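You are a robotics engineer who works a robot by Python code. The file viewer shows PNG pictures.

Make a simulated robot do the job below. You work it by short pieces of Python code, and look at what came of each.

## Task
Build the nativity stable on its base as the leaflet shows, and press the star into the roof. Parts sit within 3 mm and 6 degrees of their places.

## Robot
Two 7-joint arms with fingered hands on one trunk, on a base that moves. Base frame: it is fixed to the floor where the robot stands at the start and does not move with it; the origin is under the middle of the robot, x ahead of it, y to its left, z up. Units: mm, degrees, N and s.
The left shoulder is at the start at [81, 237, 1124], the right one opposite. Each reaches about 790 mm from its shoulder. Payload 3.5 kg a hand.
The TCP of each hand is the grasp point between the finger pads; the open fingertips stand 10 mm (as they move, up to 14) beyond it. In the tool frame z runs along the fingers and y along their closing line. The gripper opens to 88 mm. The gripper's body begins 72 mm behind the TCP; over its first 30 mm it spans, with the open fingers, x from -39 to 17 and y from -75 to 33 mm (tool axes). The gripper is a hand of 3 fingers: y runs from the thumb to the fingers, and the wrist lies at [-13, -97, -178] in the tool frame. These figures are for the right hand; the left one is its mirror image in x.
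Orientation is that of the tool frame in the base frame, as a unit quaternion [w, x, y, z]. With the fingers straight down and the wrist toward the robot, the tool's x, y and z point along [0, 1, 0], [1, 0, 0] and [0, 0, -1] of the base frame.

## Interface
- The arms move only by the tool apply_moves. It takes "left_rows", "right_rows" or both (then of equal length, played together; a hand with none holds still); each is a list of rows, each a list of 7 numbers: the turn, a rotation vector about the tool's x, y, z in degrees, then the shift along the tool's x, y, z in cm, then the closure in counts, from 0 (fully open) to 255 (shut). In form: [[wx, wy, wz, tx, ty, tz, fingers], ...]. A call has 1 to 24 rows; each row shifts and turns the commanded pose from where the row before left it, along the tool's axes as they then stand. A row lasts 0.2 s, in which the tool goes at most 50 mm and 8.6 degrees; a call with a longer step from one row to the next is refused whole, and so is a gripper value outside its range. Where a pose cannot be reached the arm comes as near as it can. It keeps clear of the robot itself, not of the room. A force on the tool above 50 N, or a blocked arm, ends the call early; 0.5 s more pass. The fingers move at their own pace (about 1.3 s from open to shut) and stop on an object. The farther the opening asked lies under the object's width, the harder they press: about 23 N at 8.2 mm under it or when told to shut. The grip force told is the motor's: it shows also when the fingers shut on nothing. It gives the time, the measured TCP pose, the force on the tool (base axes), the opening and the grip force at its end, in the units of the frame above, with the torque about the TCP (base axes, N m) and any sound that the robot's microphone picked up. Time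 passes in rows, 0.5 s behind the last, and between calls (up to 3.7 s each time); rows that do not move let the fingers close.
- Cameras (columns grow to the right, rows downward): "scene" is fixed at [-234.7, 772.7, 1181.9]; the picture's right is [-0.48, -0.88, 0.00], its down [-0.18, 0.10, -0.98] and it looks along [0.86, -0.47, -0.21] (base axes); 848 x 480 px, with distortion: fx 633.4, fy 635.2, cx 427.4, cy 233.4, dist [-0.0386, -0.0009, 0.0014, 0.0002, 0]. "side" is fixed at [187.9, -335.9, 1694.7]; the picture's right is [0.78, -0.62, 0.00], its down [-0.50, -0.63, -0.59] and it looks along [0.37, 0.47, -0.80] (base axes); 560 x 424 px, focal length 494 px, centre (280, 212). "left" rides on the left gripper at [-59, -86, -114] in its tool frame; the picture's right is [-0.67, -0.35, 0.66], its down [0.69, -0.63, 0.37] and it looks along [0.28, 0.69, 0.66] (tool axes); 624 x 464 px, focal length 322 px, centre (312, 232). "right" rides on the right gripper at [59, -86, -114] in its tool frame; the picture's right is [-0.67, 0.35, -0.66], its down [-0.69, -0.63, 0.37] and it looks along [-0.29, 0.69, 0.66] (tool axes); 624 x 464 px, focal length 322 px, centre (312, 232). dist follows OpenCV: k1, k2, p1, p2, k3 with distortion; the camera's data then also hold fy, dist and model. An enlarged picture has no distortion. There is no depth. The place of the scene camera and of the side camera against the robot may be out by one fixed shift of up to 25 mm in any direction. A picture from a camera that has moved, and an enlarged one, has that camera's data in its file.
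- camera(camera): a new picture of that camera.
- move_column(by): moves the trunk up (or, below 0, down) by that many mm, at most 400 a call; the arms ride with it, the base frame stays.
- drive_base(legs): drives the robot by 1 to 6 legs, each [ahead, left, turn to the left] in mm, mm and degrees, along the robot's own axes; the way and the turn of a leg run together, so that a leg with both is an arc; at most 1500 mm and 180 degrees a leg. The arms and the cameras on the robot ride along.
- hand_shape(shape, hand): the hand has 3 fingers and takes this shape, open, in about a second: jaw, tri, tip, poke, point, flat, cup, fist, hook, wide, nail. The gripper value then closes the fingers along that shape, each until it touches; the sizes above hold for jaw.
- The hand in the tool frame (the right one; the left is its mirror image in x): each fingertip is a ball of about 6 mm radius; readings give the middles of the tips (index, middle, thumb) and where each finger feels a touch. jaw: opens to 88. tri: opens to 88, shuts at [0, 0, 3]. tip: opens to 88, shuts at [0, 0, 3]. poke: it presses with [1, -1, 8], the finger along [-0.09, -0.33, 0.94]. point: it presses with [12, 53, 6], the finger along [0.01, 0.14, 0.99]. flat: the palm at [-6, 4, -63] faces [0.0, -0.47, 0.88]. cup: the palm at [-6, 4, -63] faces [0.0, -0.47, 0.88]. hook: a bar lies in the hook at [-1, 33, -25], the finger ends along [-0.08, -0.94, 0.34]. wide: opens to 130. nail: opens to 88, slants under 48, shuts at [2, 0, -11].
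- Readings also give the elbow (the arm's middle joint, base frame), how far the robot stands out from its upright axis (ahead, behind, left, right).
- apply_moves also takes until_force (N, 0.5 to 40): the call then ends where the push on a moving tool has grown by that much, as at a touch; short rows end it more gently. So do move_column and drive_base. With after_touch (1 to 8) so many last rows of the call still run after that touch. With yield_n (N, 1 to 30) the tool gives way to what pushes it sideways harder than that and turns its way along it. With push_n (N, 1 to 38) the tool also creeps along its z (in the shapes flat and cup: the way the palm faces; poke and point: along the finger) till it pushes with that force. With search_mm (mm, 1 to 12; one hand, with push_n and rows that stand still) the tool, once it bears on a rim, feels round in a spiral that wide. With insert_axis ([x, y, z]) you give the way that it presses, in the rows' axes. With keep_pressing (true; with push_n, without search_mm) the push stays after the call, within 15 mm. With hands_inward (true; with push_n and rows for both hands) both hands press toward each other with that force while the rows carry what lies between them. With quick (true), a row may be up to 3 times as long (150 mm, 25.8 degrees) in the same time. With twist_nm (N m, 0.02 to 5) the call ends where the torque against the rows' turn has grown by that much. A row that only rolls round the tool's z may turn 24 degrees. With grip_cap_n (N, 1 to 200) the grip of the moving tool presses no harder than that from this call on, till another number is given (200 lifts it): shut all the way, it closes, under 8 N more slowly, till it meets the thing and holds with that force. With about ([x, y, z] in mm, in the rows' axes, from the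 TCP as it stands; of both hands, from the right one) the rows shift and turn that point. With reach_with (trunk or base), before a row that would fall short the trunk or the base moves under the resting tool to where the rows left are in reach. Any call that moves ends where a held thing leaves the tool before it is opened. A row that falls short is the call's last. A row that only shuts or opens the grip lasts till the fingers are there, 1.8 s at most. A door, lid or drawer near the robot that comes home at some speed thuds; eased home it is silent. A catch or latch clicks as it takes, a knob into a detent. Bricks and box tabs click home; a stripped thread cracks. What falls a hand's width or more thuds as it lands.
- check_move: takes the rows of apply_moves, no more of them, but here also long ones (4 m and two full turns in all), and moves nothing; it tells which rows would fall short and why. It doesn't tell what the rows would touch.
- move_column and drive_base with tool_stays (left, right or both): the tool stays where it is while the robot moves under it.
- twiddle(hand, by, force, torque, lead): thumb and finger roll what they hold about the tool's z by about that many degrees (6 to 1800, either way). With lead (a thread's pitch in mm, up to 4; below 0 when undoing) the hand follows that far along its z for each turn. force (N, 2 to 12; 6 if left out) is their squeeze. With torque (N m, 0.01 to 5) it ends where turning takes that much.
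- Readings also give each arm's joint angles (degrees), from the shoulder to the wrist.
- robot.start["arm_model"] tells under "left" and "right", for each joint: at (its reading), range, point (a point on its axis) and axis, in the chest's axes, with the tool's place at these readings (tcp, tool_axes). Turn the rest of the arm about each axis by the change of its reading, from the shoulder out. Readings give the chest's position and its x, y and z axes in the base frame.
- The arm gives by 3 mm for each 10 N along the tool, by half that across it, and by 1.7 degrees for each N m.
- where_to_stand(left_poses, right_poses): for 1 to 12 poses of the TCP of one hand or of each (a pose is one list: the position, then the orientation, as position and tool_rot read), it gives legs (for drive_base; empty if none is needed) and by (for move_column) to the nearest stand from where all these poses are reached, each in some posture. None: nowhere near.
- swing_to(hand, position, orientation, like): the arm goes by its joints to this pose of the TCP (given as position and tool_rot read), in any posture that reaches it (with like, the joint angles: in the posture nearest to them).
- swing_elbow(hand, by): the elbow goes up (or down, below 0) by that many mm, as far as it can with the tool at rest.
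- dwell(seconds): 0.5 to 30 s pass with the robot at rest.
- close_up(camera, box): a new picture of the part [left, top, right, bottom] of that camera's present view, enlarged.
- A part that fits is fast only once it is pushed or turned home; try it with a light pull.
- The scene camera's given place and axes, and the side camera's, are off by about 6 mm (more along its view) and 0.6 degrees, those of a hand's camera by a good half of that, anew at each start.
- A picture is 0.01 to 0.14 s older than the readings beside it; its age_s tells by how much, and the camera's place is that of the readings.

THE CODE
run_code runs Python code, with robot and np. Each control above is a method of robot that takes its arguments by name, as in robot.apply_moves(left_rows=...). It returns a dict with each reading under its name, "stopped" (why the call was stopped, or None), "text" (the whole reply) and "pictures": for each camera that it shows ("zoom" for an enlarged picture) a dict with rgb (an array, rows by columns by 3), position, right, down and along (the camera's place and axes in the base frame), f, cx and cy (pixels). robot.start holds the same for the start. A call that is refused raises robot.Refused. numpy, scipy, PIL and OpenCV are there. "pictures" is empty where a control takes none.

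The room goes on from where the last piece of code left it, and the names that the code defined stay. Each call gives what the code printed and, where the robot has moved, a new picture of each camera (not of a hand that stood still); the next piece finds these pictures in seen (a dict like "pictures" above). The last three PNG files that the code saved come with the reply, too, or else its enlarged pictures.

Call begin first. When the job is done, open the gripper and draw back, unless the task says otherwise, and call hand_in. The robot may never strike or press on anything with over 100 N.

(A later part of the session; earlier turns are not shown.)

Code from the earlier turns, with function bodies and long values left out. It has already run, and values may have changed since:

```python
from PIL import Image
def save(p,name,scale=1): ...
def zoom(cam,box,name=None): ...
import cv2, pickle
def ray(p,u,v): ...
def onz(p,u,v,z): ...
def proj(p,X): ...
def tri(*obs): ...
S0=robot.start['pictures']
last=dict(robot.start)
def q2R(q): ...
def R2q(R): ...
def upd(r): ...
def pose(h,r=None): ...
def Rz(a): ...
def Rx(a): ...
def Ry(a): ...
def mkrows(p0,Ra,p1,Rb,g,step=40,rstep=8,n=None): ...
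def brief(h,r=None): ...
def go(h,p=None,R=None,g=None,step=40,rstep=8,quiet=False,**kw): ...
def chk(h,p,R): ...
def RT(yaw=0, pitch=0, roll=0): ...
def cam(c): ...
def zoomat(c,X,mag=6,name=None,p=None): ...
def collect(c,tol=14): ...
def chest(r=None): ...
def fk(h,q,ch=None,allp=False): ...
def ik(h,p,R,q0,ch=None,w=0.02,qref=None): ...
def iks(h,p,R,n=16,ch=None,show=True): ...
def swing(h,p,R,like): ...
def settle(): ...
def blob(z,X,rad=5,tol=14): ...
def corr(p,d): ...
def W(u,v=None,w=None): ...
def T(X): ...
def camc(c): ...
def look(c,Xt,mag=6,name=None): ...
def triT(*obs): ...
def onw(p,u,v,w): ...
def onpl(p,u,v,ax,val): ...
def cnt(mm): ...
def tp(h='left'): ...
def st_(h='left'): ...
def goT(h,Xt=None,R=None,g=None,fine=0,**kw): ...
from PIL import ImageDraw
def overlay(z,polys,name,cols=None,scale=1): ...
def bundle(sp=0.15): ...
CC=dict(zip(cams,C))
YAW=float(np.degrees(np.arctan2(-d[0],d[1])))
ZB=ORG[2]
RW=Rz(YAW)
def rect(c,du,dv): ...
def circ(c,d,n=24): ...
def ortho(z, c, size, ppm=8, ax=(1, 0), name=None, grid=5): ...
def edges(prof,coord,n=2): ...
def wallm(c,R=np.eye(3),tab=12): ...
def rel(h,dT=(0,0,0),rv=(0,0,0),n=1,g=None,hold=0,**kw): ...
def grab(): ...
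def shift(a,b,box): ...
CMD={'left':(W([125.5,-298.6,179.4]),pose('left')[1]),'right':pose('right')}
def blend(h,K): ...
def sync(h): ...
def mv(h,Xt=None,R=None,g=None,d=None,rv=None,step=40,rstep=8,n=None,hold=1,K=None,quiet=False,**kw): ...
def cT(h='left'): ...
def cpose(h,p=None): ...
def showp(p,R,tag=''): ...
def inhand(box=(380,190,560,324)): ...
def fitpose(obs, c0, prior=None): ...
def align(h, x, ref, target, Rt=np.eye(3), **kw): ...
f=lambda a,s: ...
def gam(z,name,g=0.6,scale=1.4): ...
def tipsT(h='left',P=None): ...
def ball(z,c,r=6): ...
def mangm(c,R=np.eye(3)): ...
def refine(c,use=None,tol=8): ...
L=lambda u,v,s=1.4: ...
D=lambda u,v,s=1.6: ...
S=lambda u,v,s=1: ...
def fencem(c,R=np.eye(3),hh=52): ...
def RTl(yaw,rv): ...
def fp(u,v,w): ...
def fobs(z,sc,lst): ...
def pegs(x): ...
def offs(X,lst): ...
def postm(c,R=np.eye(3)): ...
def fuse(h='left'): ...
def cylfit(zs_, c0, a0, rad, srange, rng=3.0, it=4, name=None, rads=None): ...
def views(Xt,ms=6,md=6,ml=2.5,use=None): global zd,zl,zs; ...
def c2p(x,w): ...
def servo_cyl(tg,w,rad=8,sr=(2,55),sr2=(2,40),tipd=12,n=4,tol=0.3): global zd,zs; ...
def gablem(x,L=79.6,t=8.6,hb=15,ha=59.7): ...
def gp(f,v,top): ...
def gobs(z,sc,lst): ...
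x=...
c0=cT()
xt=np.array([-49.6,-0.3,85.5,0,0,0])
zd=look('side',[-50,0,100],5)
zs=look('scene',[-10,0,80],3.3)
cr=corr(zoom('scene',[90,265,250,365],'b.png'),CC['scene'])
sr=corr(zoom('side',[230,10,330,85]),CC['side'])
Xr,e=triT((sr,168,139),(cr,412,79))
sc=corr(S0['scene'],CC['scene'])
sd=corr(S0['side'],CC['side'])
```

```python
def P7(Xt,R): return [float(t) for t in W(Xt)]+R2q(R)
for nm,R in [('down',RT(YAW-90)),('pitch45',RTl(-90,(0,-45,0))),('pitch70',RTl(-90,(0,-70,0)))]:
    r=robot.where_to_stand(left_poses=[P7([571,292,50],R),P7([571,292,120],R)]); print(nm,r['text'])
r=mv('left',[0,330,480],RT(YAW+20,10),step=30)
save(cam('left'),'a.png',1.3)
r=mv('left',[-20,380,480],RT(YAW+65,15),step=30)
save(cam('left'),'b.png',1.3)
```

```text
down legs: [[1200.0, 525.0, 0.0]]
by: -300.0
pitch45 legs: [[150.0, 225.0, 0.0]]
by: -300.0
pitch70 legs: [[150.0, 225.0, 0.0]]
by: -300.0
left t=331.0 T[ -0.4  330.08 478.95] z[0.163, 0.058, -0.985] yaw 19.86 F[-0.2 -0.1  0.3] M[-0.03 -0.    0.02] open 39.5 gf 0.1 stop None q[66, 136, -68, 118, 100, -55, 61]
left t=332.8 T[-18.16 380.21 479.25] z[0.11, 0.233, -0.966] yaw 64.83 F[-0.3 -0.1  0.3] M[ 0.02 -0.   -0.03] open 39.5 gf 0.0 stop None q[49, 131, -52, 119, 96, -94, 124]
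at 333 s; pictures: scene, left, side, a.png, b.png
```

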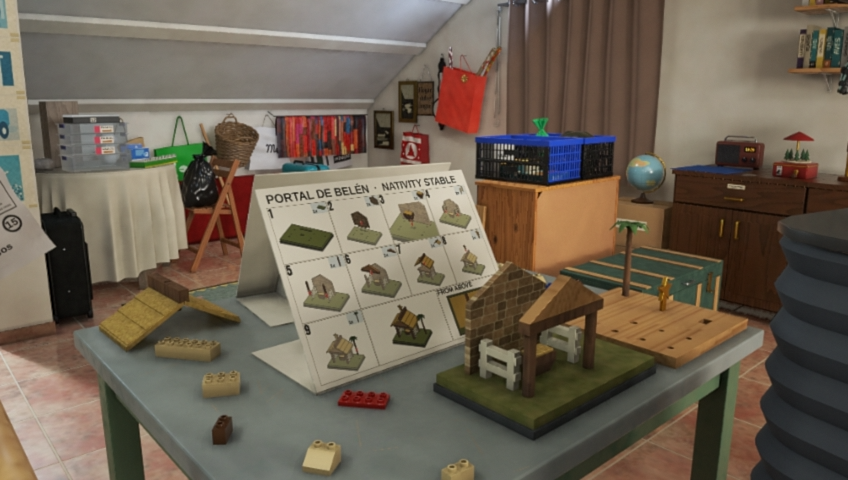

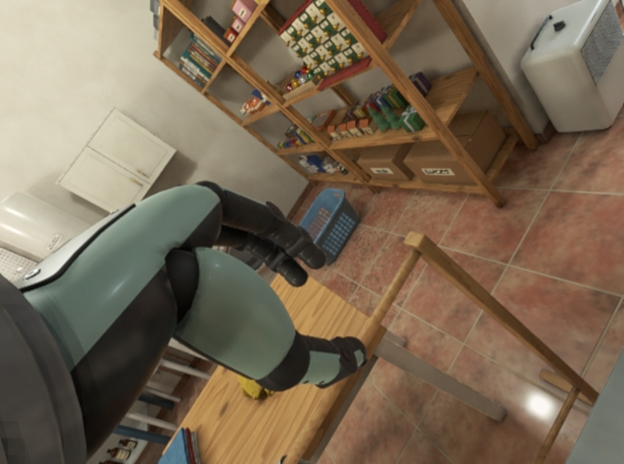

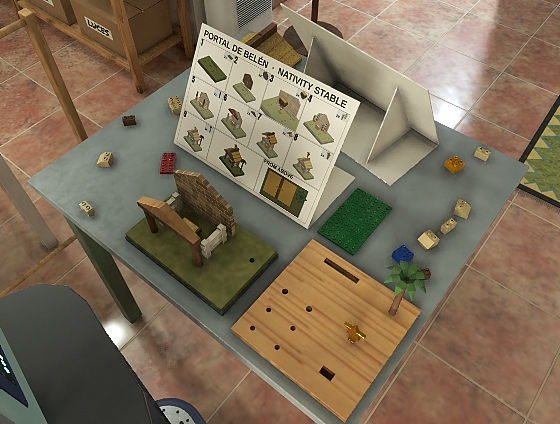

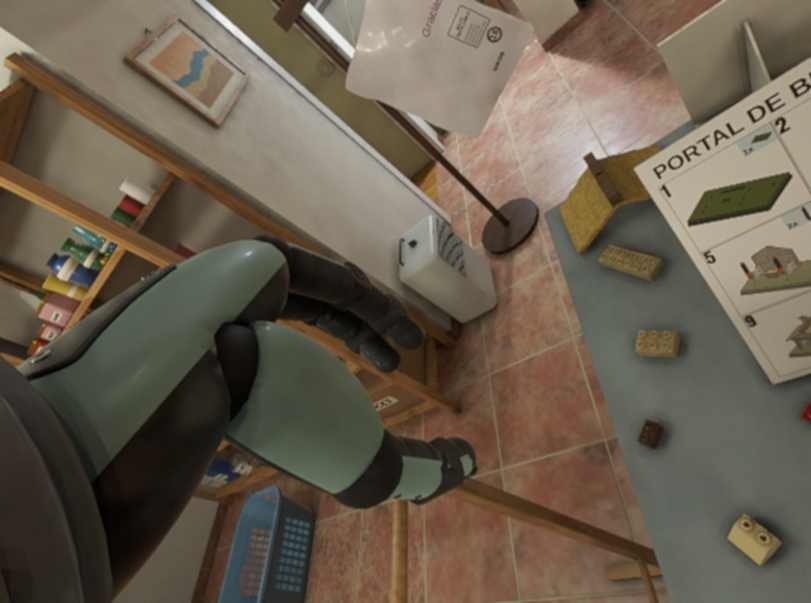

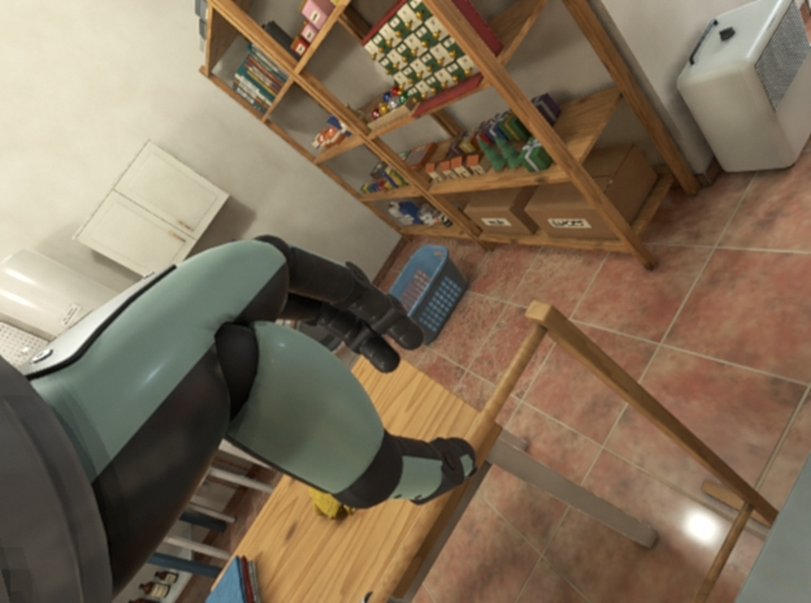

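```python
pL1=camc('left')
for k,uv in {'rackfoot':(735,503),'rackfootend':(705,485),'table2leg':(650,542),'shelffoot':(648,266),'shelffoot2':(487,248),'shelfback':(692,193),'heater':(728,172),'heater2':(795,163),'basket':(432,342)}.items():
    print(k,T(onz(pL1,uv[0]/1.3,uv[1]/1.3,0)))
for k,uv in {'rackfoot':(80,140),'shelffoot':(143,97),'table2leg':(52,248),'lamp':(322,35),'heater':(272,25),'rug':(505,207),'rug2':(560,222)}.items():
    print('side',k,T(onz(sd,*uv,0)))
VIEWS=[pL1,camc('side')]
r=mv('left',[0,330,480],RT(YAW+20,10),step=30); VIEWS.append(camc('left'))
r=mv('left',[60,200,500],RT(YAW+10,35),step=30); VIEWS.append(camc('left')); save(VIEWS[-1],'a.png',1.3)
r=mv('left',[60,100,500],RT(YAW-25,30),step=30); VIEWS.append(camc('left')); save(VIEWS[-1],'b.png',1.3)
r=mv('left',[0,0,500],RT(YAW-70,20),step=30); VIEWS.append(camc('left')); save(VIEWS[-1],'c.png',1.3)
```

```text
rackfoot [ 115.72  740.46 -804.95]
rackfootend [ 120.58  814.82 -804.95]
table2leg [ -91.86  865.03 -804.95]
shelffoot [ 778.17 1313.26 -804.95]
shelffoot2 [ 780.56 2354.17 -804.95]
shelfback [1130.64 1306.87 -804.95]
heater [1224.06 1216.7  -804.95]
heater2 [1239.   1017.9  -804.95]
basket [ 113.3  2317.01 -804.95]
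side rackfoot [ 353.44 1259.34 -804.95]
side shelffoot [ 746.11 1256.94 -804.95]
side table2leg [ -95.31  857.4  -804.95]
side lamp [1749.15  859.28 -804.95]
side heater [1645.4  1144.89 -804.95]
side rug [1239.3  -472.02 -804.95]
side rug2 [1309.   -683.02 -804.95]
left t=334.4 T[ -1.28 330.7  479.75] z[0.168, 0.064, -0.984] yaw 20.25 F[-0.5 -0.2  0.1] M[-0.01 -0.03  0.01] open 39.5 gf 0.1 stop None q[66, 137, -68, 119, 99, -55, 62]
left t=336.0 T[ 60.32 199.64 499.95] z[0.565, 0.098, -0.819] yaw 10.18 F[ 0.2 -0.   0. ] M[-0.03  0.02 -0.01] open 39.7 gf 0.0 stop None q[70, 124, -66, 136, 52, -60, 105]
left t=337.9 T[ 61.17 100.34 499.65] z[0.45, -0.21, -0.868] yaw -24.71 F[ 0.2 -0.2  0.6] M[0.03 0.01 0.  ] open 39.7 gf 0.1 stop None q[65, 120, -59, 129, 79, -26, 51]
left t=339.8 T[ -0.46   0.07 500.05] z[0.118, -0.324, -0.939] yaw -70.24 F[-1.1  0.2 -0.2] M[ 0.    0.   -0.01] open 39.7 gf 0.0 stop None q[74, 104, -58, 119, 152, -50, -22]
at 340 s; pictures: scene, left, side, a.png, b.png, c.png
```

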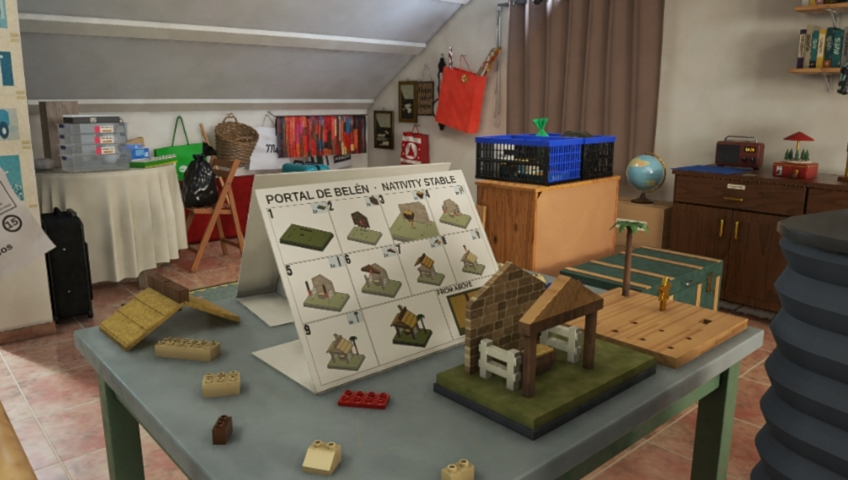

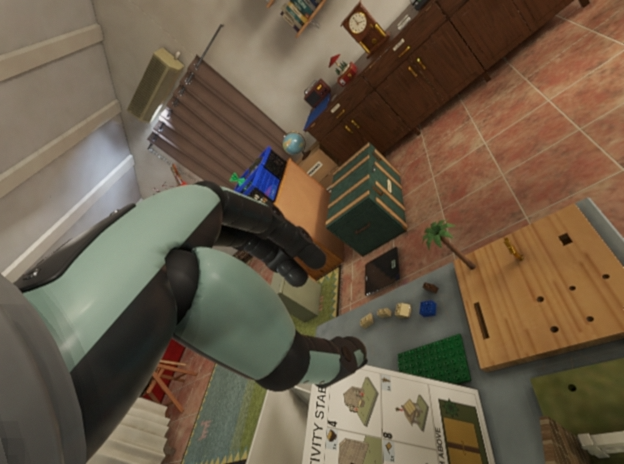

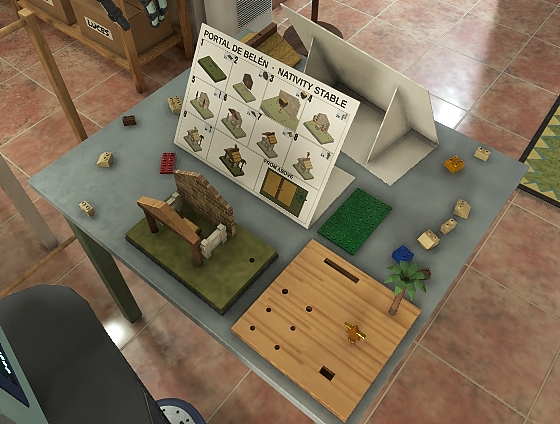

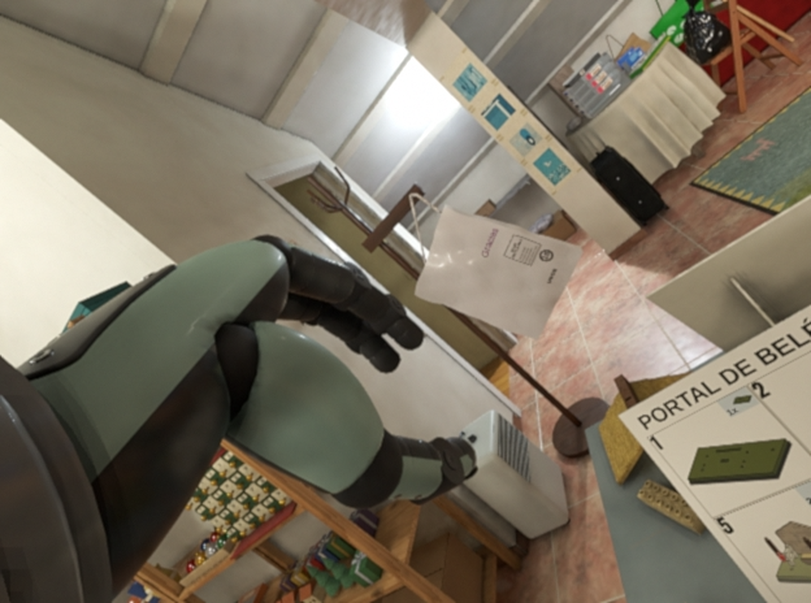

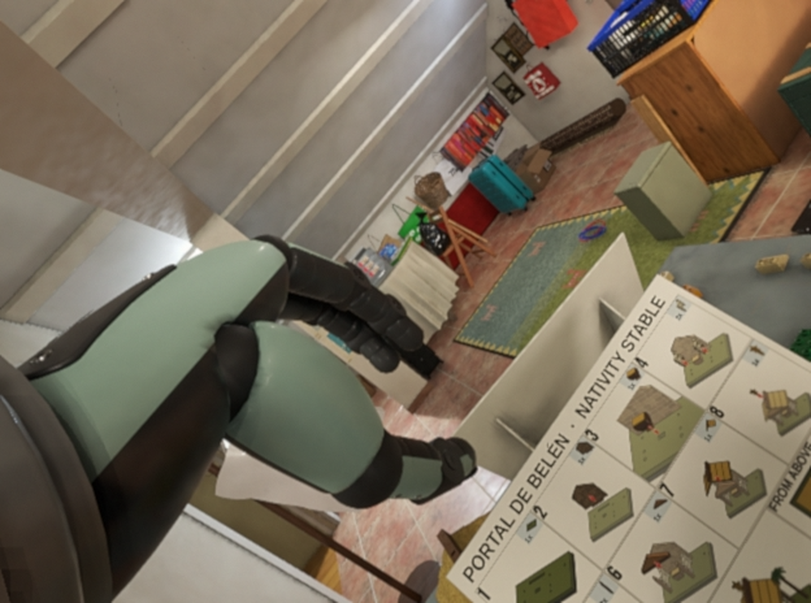

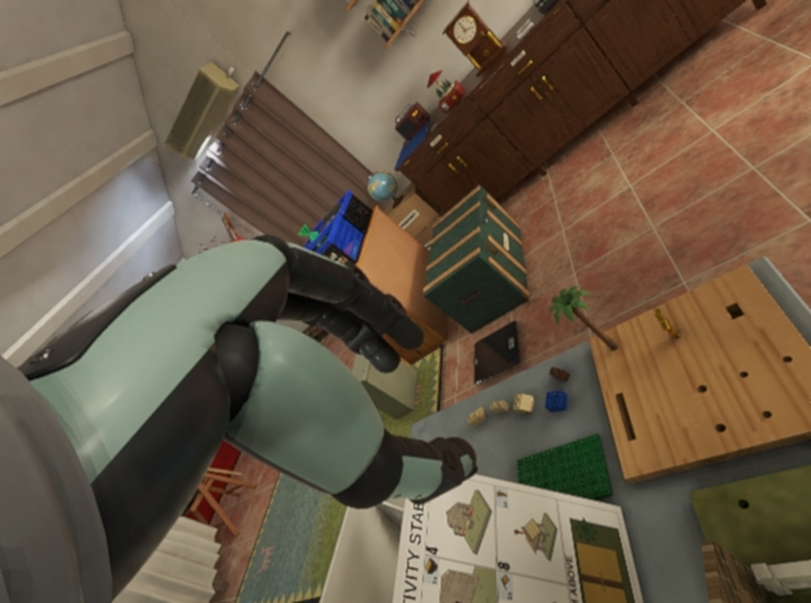

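```python
VIEWS.append(camc('right')); VIEWS.append(camc('scene'))
def floormap(z,u0=-1400,u1=2600,v0=-2400,v1=1600,mm=10):
    us=np.arange(u1,u0,-mm); vs=np.arange(v1,v0,-mm)
    G=np.stack([np.repeat(us,len(vs)),np.tile(vs,len(us)),np.full(len(us)*len(vs),-ZB)],1); Xw=W(G)
    uv=proj(z,Xw); uv[(Xw-z['position'])@z['along']<50]=-10
    uv=uv.reshape(len(us),len(vs),2).astype(np.float32)
    im=Image.fromarray(cv2.remap(z['rgb'],uv[...,0],uv[...,1],cv2.INTER_LINEAR)); dr=ImageDraw.Draw(im)
    P=lambda u,v:((v1-v)/mm,(u1-u)/mm)
    for u in range(-1000,2600,500): dr.line([P(u,v1),P(u,v0)],fill=(90,90,255)); dr.text(P(u,v1),str(u),fill=(255,255,0))
    for v in range(-2000,1600,500): dr.line([P(u0,v),P(u1,v)],fill=(90,90,255)); dr.text(P(u1,v),str(v),fill=(255,255,0))
    dr.line([P(-135,430),P(665,430),P(665,-480),P(-135,-480),P(-135,430)],fill=(0,255,255),width=2)
    return np.array(im)
ms=[floormap(z) for z in VIEWS]
Image.fromarray(np.vstack([np.hstack(ms[:4]),np.hstack(ms[4:8])])).save('a.png')
print(T(onz(VIEWS[5],516/1.3,322/1.3,0)),T(onz(VIEWS[5],474/1.3,345/1.3,0)),T(onz(VIEWS[5],519/1.3,365/1.3,0)),T(onz(VIEWS[5],474/1.3,385/1.3,0)))
print('trunk',T(onz(VIEWS[5],528/1.3,298/1.3,0)),T(onz(VIEWS[5],474/1.3,334/1.3,0)))
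print('bag',triT((VIEWS[2],482/1.3,137/1.3),(VIEWS[3],538/1.3,338/1.3)),triT((VIEWS[2],347/1.3,92/1.3),(VIEWS[3],416/1.3,294/1.3)),triT((VIEWS[2],532/1.3,25/1.3),(VIEWS[3],582/1.3,247/1.3)))
```

```text
[  853.6  -1583.19  -804.95] [ 1156.97 -1588.3   -804.95] [  857.97 -1285.09  -804.95] [ 1152.69 -1298.31  -804.95]
trunk [  761.72 -1712.42  -804.95] [ 1158.29 -1677.95  -804.95]
bag (array([1626.1 ,  665.82, -261.24]), [3.6, 3.6]) (array([1947.38, 1060.34,  203.1 ]), [5.6, 5.6]) (array([1927.81,  299.1 , -167.09]), [0.9, 0.9])
at 340 s; pictures: a.png
```

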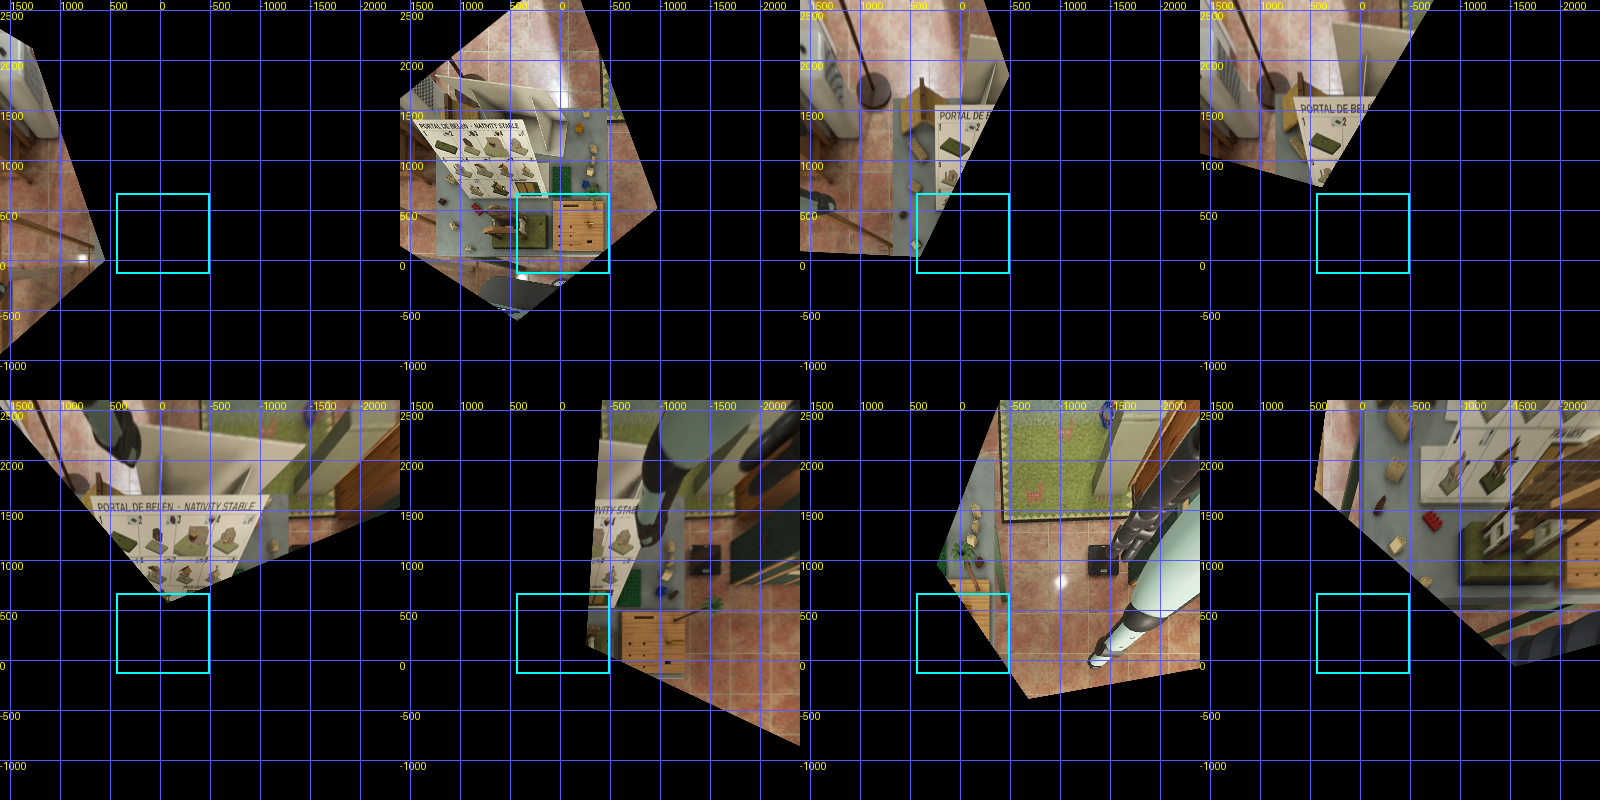

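```python
r=mv('left',[-10,40,440],RTl(-90,(0,-20,0)),step=30); print(T(last['left_elbow']),T(last['right_elbow']),tp('right'))
def base():
    x,y,hd=last['robot x, y, heading']; p=T([x,y,ZB]); return p[0],p[1],hd-YAW
def drive(u,v,hd):
    u0,v0,h0=base(); d=Rz(-h0)@np.array([u-u0,v-v0,0]); dh=(hd-h0+180)%360-180
    r=upd(robot.drive_base(legs=[[float(d[0]),float(d[1]),float(dh)]])); settle(); sync('left'); sync('right')
    print('drive',d[:2],round(dh,1),'->',np.array(base()),r['stopped'],'stands',last['stands out'],[l for l in r['text'].split('\n') if 'sound' in l or 'bump' in l]); return r
print(base())
drive(-490,-160,base()[2]); drive(base()[0],base()[1],0); drive(-490,-880,0)
```

```text
left t=341.4 T[-10.66  40.67 438.85] z[0.339, 0.003, -0.941] yaw -89.93 F[ 0.  -0.8 -0.1] M[ 0.01 -0.02  0.02] open 39.7 gf 0.0 stop None q[71, 106, -58, 125, 138, -58, -34]
[-255.72  342.28  605.75] [-572.47 -618.45  674.65] [-208.69 -671.8   394.35]
(np.float64(-441.4403853082834), np.float64(-149.77420262767652), -12.898281239033192)
drive [-45.05 -20.81] 0.0 -> [-492.32 -160.49  -12.7 ] None stands [411.0, 255.0, 597.0, 554.0] []
drive [0. 0.] 12.7 -> [-494.66 -162.21   -0.1 ] None stands [410.0, 254.0, 597.0, 555.0] []
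drive [   5.89 -717.78] 0.1 -> [-495.72 -888.09   -1.  ] None stands [410.0, 253.0, 597.0, 555.0] []
at 349 s; pictures: scene, right, left, side
```

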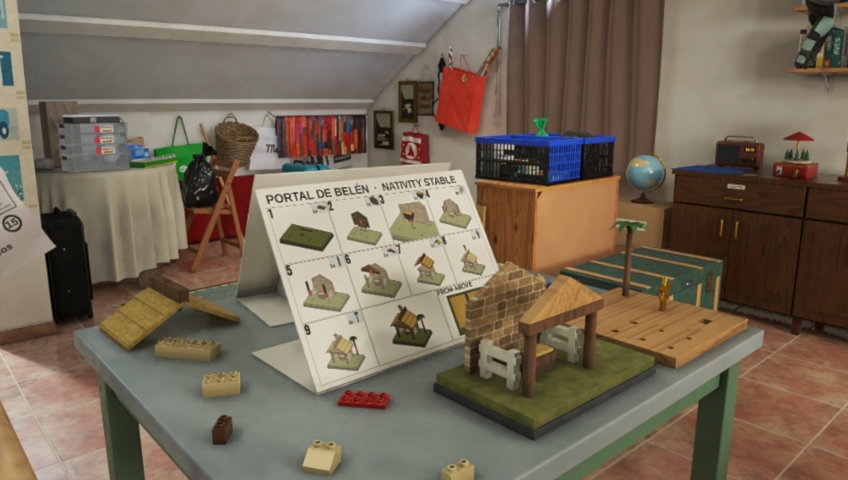

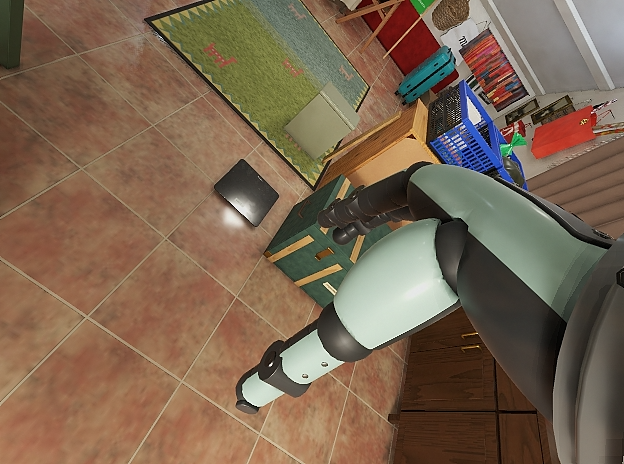

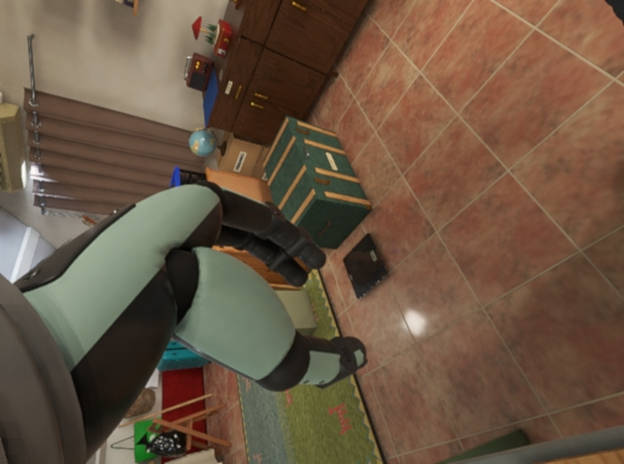

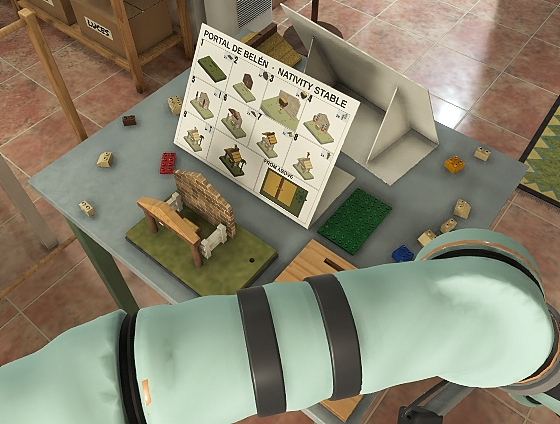

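```python
drive(300,-880,0); drive(1015,-860,0)
drive(base()[0],base()[1],90)
```

```text
drive [795.46  21.95] 1.0 -> [ 295.69 -869.99    0.4 ] None stands [410.0, 248.0, 597.0, 555.0] []
drive [719.36   4.95] -0.4 -> [1017.53 -860.48    0.  ] None stands [410.0, 257.0, 597.0, 555.0] []
drive [0. 0.] 90.0 -> [1013.88 -859.85   89.8 ] None stands [410.0, 249.0, 597.0, 555.0] []
at 363 s; pictures: scene, right, left, side
```

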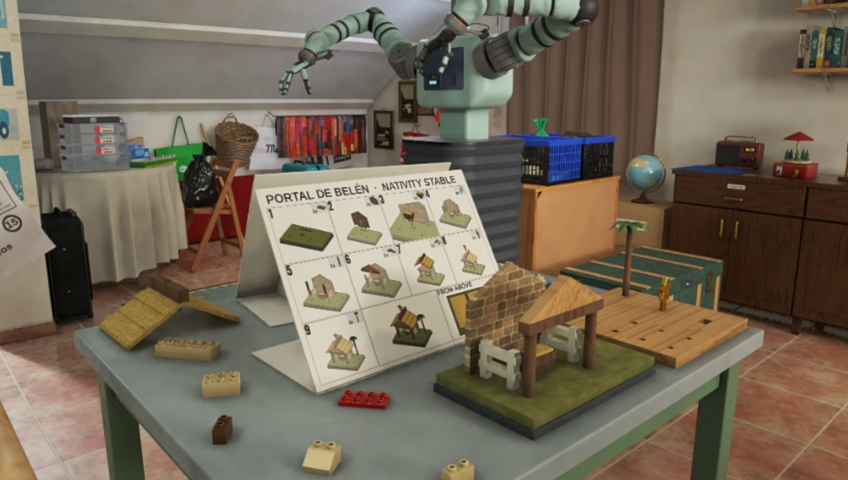

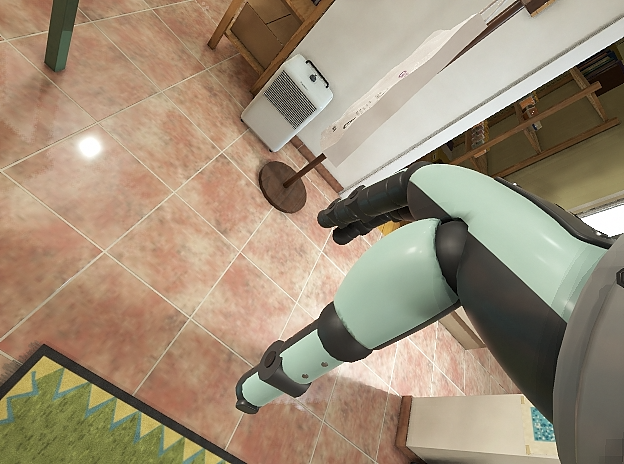

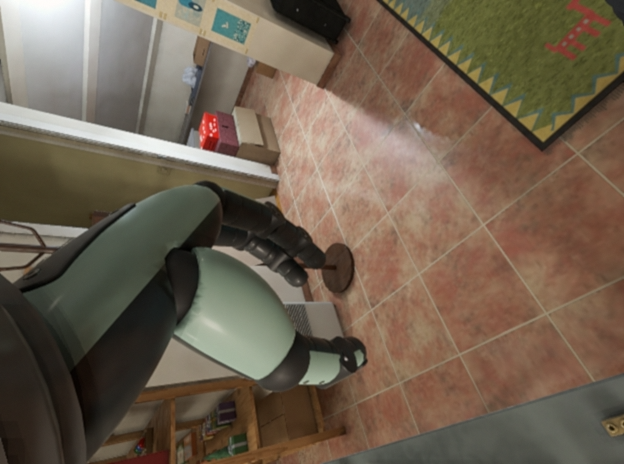

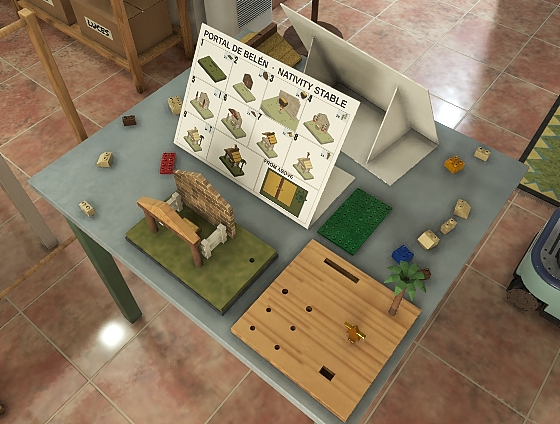

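```python
drive(base()[0],base()[1],180)
drive(1015,330,180)
print(tp('left'),T(last['left_elbow']),tp('right'),T(last['right_elbow']))
RR=RTl(90,(0,20,0)); print((RW.T@RR).round(2))
for Xt in([571,292,50],[571,292,200]): iks('left',W(Xt),RR,n=8)
```

```text
drive [0. 0.] 90.2 -> [1014.89 -860.8  -180.  ] None stands [410.0, 244.0, 597.0, 555.0] []
drive [   -0.15 -1190.8 ] -0.0 -> [1012.45  316.14 -179.6 ] None stands [410.0, 243.0, 597.0, 555.0] []
[633.73  33.65 439.65] [ 945.35 -205.34  606.75] [663.68 769.64 394.55] [1032.43  804.81  670.35]
[[-0.94 -0.   -0.34]
 [-0.    1.    0.  ]
 [ 0.34  0.   -0.94]]
   [ 35.  27. -57.  83.  69. -49. -38.] mg 50 elbow [1187.  410. 1088.]
   [ 25.  17. -38.  82.  65. -63. -46.] mg 40 elbow [1220.  454. 1047.]
   [  40.   29.  -63.   83. -133.   43.  123.] mg 31 elbow [1174.  399. 1105.]
   [  72.   31. -112.   83. -153.    9. -158.] mg 11 elbow [1081.  410. 1229.]
   [ 38.  29. -41. 104.  77. -79. -17.] mg 40 elbow [1174.  395. 1108.]
   [ 46.  36. -53. 104.  78. -67. -14.] mg 40 elbow [1157.  367. 1150.]
   [  50.   39.  -58.  104. -136.   62.  133.] mg 28 elbow [1150.  359. 1168.]
   [  98.   40. -119.  104. -144.   11. -151.] mg 20 elbow [1076.  399. 1373.]
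   [ 23. -13.  -3. 103. 161. 120.  62.] mg 3 elbow [1212.  593. 1041.]
at 374 s; pictures: scene, right, left, side
```

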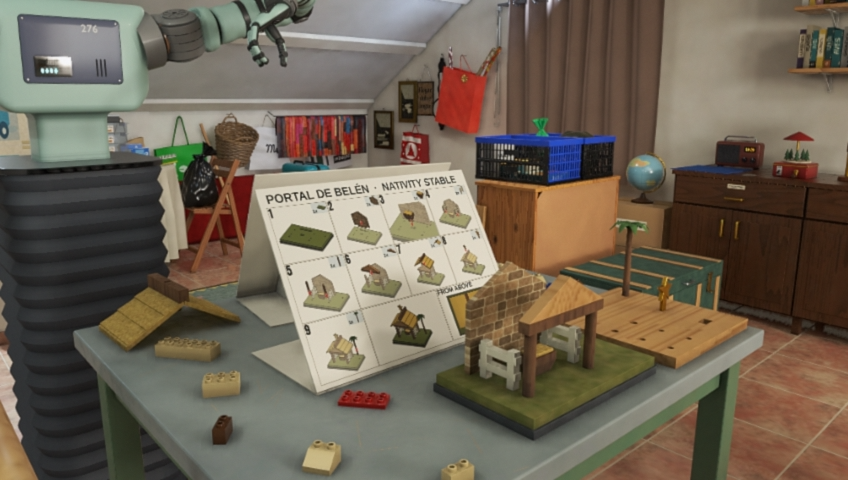

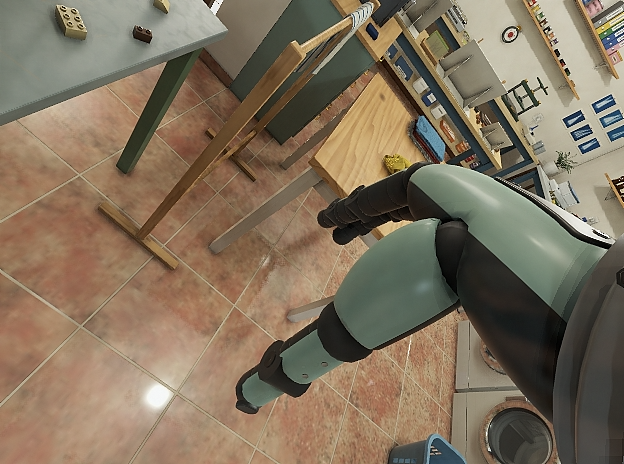

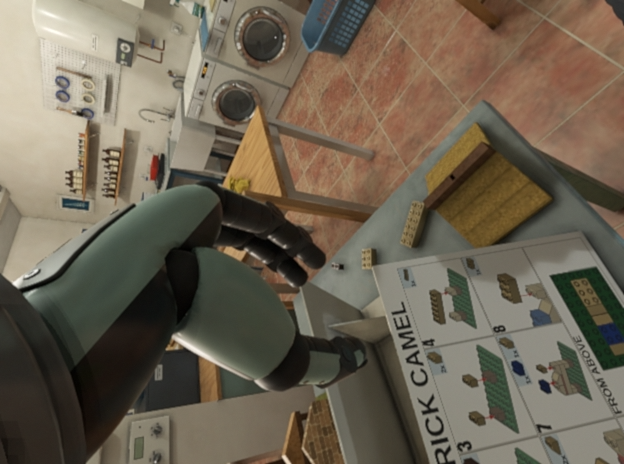

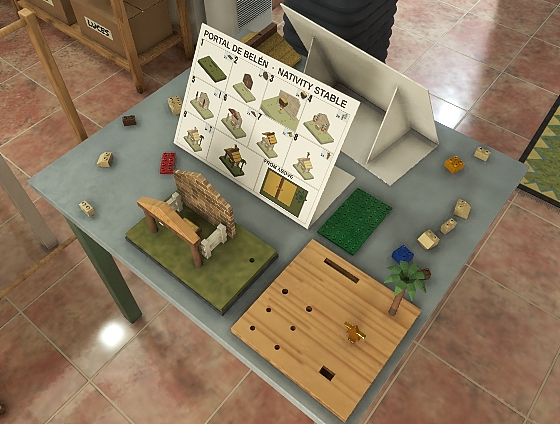

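```python
r=mv('left',[590,292,380],RR,g=cnt(45),step=30,quiet=True)
r=mv('left',[575,292,190],RR,step=20,hold=2); print(T(last['left_elbow']))
zs=look('scene',[571,292,15],5,'a.png'); zd=look('side',[571,270,30],6); save(zd,'b.png',1.5)
zl=look('left',[571,292,15],1.8); save(zl,'c.png',1.5)
for k,a,b in [('FL',(320,46),(356,106)),('FR',(368,40),(395,128))]: print(k,triT((cr,*a),(sr,b[0]/1.5,b[1]/1.5)))
for k,a in [('NL',(469,124)),('NR',(517,114))]: print(k,onw(cr,*a,56.7))
for k,a in [('eNL',(215,417)),('eFL',(80,315)),('eNR',(768,275))]: print(k,onw(cr,*a,-25))
```

```text
left t=379.4 T[575.27 291.3  190.25] z[-0.341, -0.001, -0.94] yaw 89.94 F[-0.8  0.9 -0.2] M[-0.01  0.    0.  ] open 44.1 gf 0.0 stop None q[62, 45, -76, 106, 74, -46, -7]
[728.95 -67.97 422.15]
FL (array([637.76, 302.13,  56.92]), [0.1, 0.1])
FR (array([637.31, 284.61,  56.07]), [0.2, 0.2])
NL [502.04 297.38  56.7 ]
NR [502.95 280.32  56.7 ]
eNL [498.5  388.61 -25.  ]
eFL [630.12 395.17 -25.  ]
eNR [506.74 189.99 -25.  ]
at 379 s; pictures: scene, left, side, a.png, b.png, c.png
```

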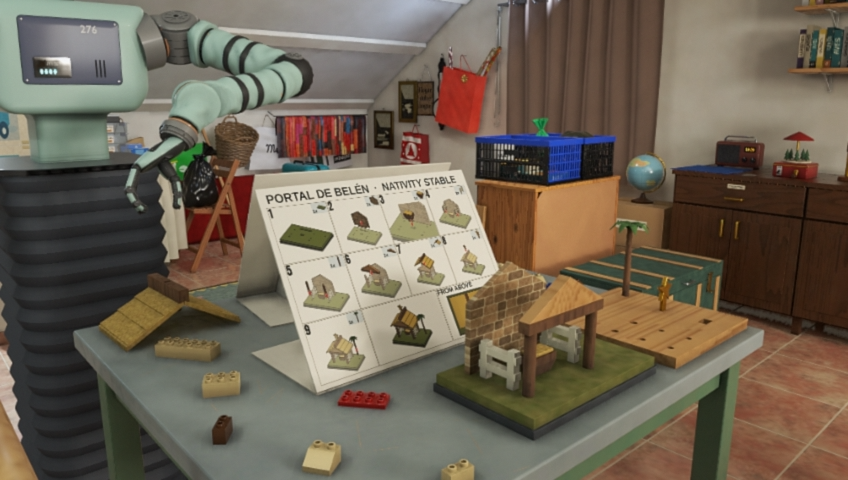

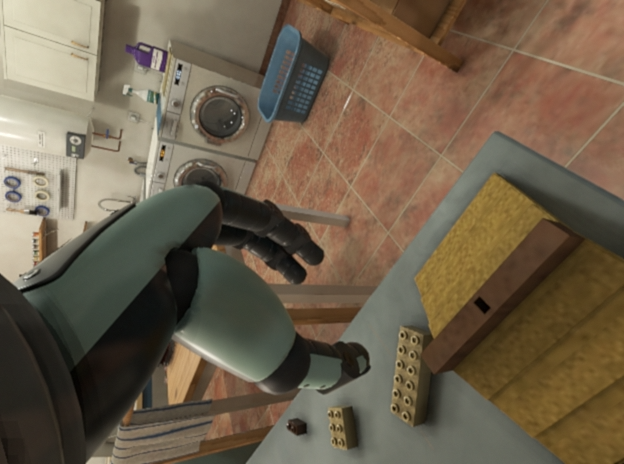

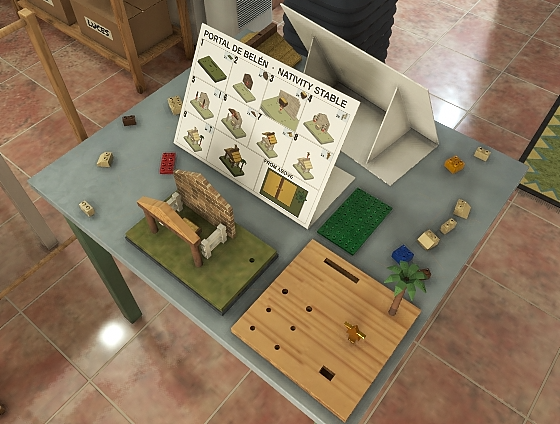

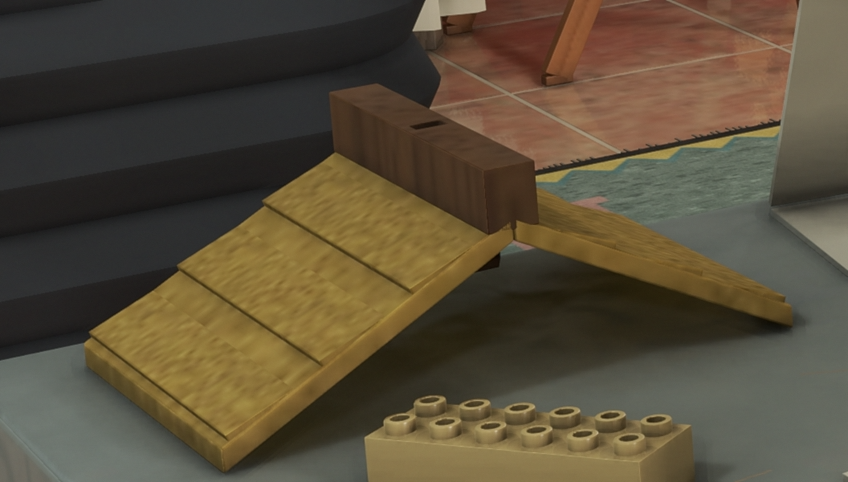

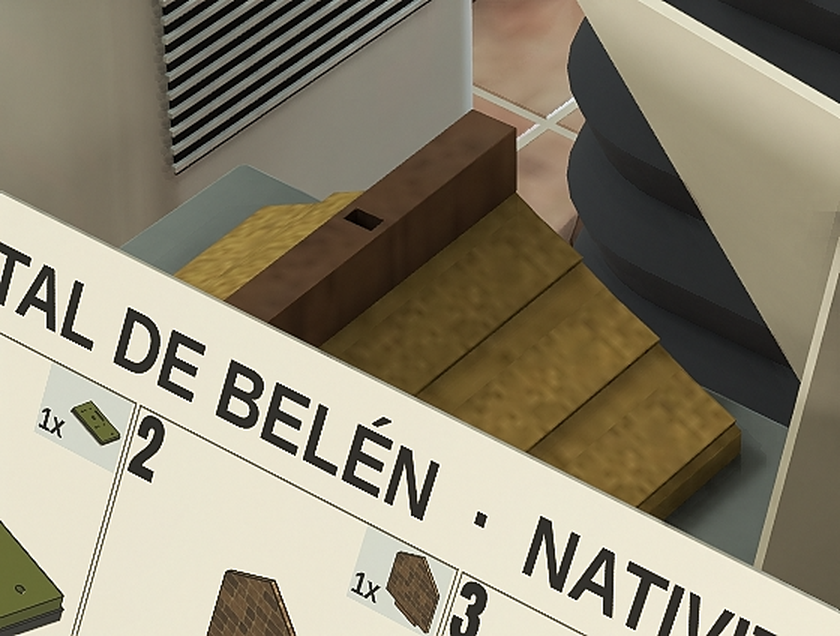

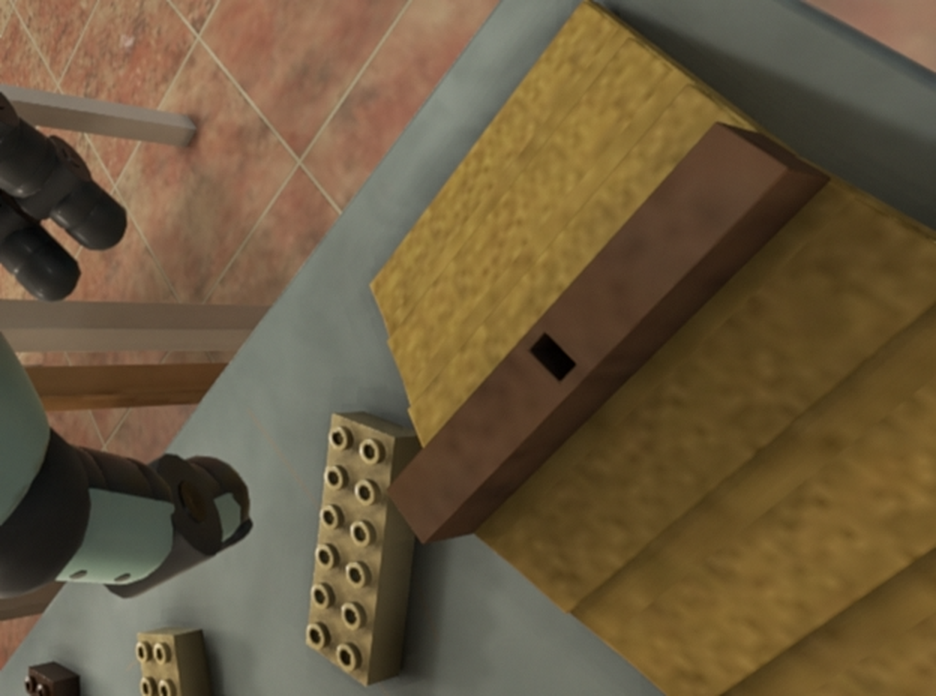

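```python
cs=[onw(*L(*uv,1.5),56.7) for uv in[(718,122),(787,168),(423,543),(387,494)]]; print(np.array(cs),np.mean(cs,0))
sl=[onw(*L(*uv,1.5),56.7) for uv in[(546,333),(575,362),(559,381),(529,352)]]; print(np.array(sl),np.mean(sl,0))
x=fitpose([(zl,m,uv,1.5) for m,uv in [((67.5,8.8,0),(718,122)),((67.5,-8.8,0),(787,168)),((-67.5,-8.8,0),(423,543)),((-67.5,8.8,0),(387,494))]],[570,291,56.7],prior=[3,3,0])
showp(*cpose('left'),'cam'); showp(*CMD['left'],'cmd')
print(onpl(*S(335,153),1,302.1),onpl(*S(514,243),0,503),onpl(*S(514,226),0,503),onpl(*S(497,267),1,285),onpl(*S(478,271),1,297))
```

```text
[[638.18 301.25  56.7 ]
 [638.71 284.34  56.7 ]
 [502.63 278.64  56.7 ]
 [501.34 295.06  56.7 ]] [570.21 289.82  56.7 ]
[[573.33 295.36  56.7 ]
 [573.79 285.53  56.7 ]
 [567.14 284.89  56.7 ]
 [566.24 295.02  56.7 ]] [570.13 290.2   56.7 ]
pose [571.26 289.06  58.94  -0.02   0.02   2.5 ] res [-0.7 -0.1  0.5  0.3  0.4  0.8 -0.2 -0.9 -0.   0.1  0. ]
cam [573.15 292.01 191.94] [-0.3421, -0.0017, -0.9397] yaw 90.06
cmd [575.14 291.65 190.12] [-0.3415, -0.0004, -0.9399] yaw 89.97
[641.67 302.1   32.44] [503.   289.39  29.38] [503.   288.94  35.35] [533.16 285.    12.1 ] [517.74 297.    17.29]
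at 379 s; pictures: none, as the robot has not moved
```

```python
RR2=Rz(2.2)@RR
r=mv('left',[573.4,290,90],RR2,g=cnt(38),step=15,K=0)
r=mv('left',[573.4,290,49.8],RR2,step=5,until_force=3,K=0)
r=mv('left',g=cnt(26),hold=1,K=0); print(tipsT(),T(last['left_elbow']))
zs=look('scene',[571,292,50],9); overlay(zs,[ball(zs,t) for t in tipsT()],'a.png')
zl=look('left',[571,292,50],2.5); gam(zl,'b.png',0.8)
```

```text
left t=381.4 T[573.55 291.39  91.15] z[-0.341, -0.008, -0.94] yaw 92.33 F[-0.7  0.1 -0.1] M[-0.03  0.04  0.01] open 37.9 gf 0.1 stop None q[52, 38, -78, 93, 63, -37, -12]
left t=383.6 T[574.22 290.72  49.85] z[-0.341, -0.006, -0.94] yaw 92.31 F[-0.7 -0.5 -0.1] M[-0.02 -0.02 -0.01] open 37.9 gf 0.0 stop None q[50, 34, -80, 86, 62, -31, -17]
left t=384.8 T[573.95 290.48  50.15] z[-0.341, -0.008, -0.94] yaw 92.22 F[0.3 0.5 0.7] M[-0.01  0.    0.04] open 27.4 gf 0.0 stop None q[50, 34, -80, 86, 62, -31, -17]
[array([577.04, 308.15,  45.35]), array([563.17, 308.62,  49.11]), array([573.44, 270.99,  47.6 ])] [755.21 -33.05 341.35]
at 385 s; pictures: scene, left, side, a.png, b.png
```

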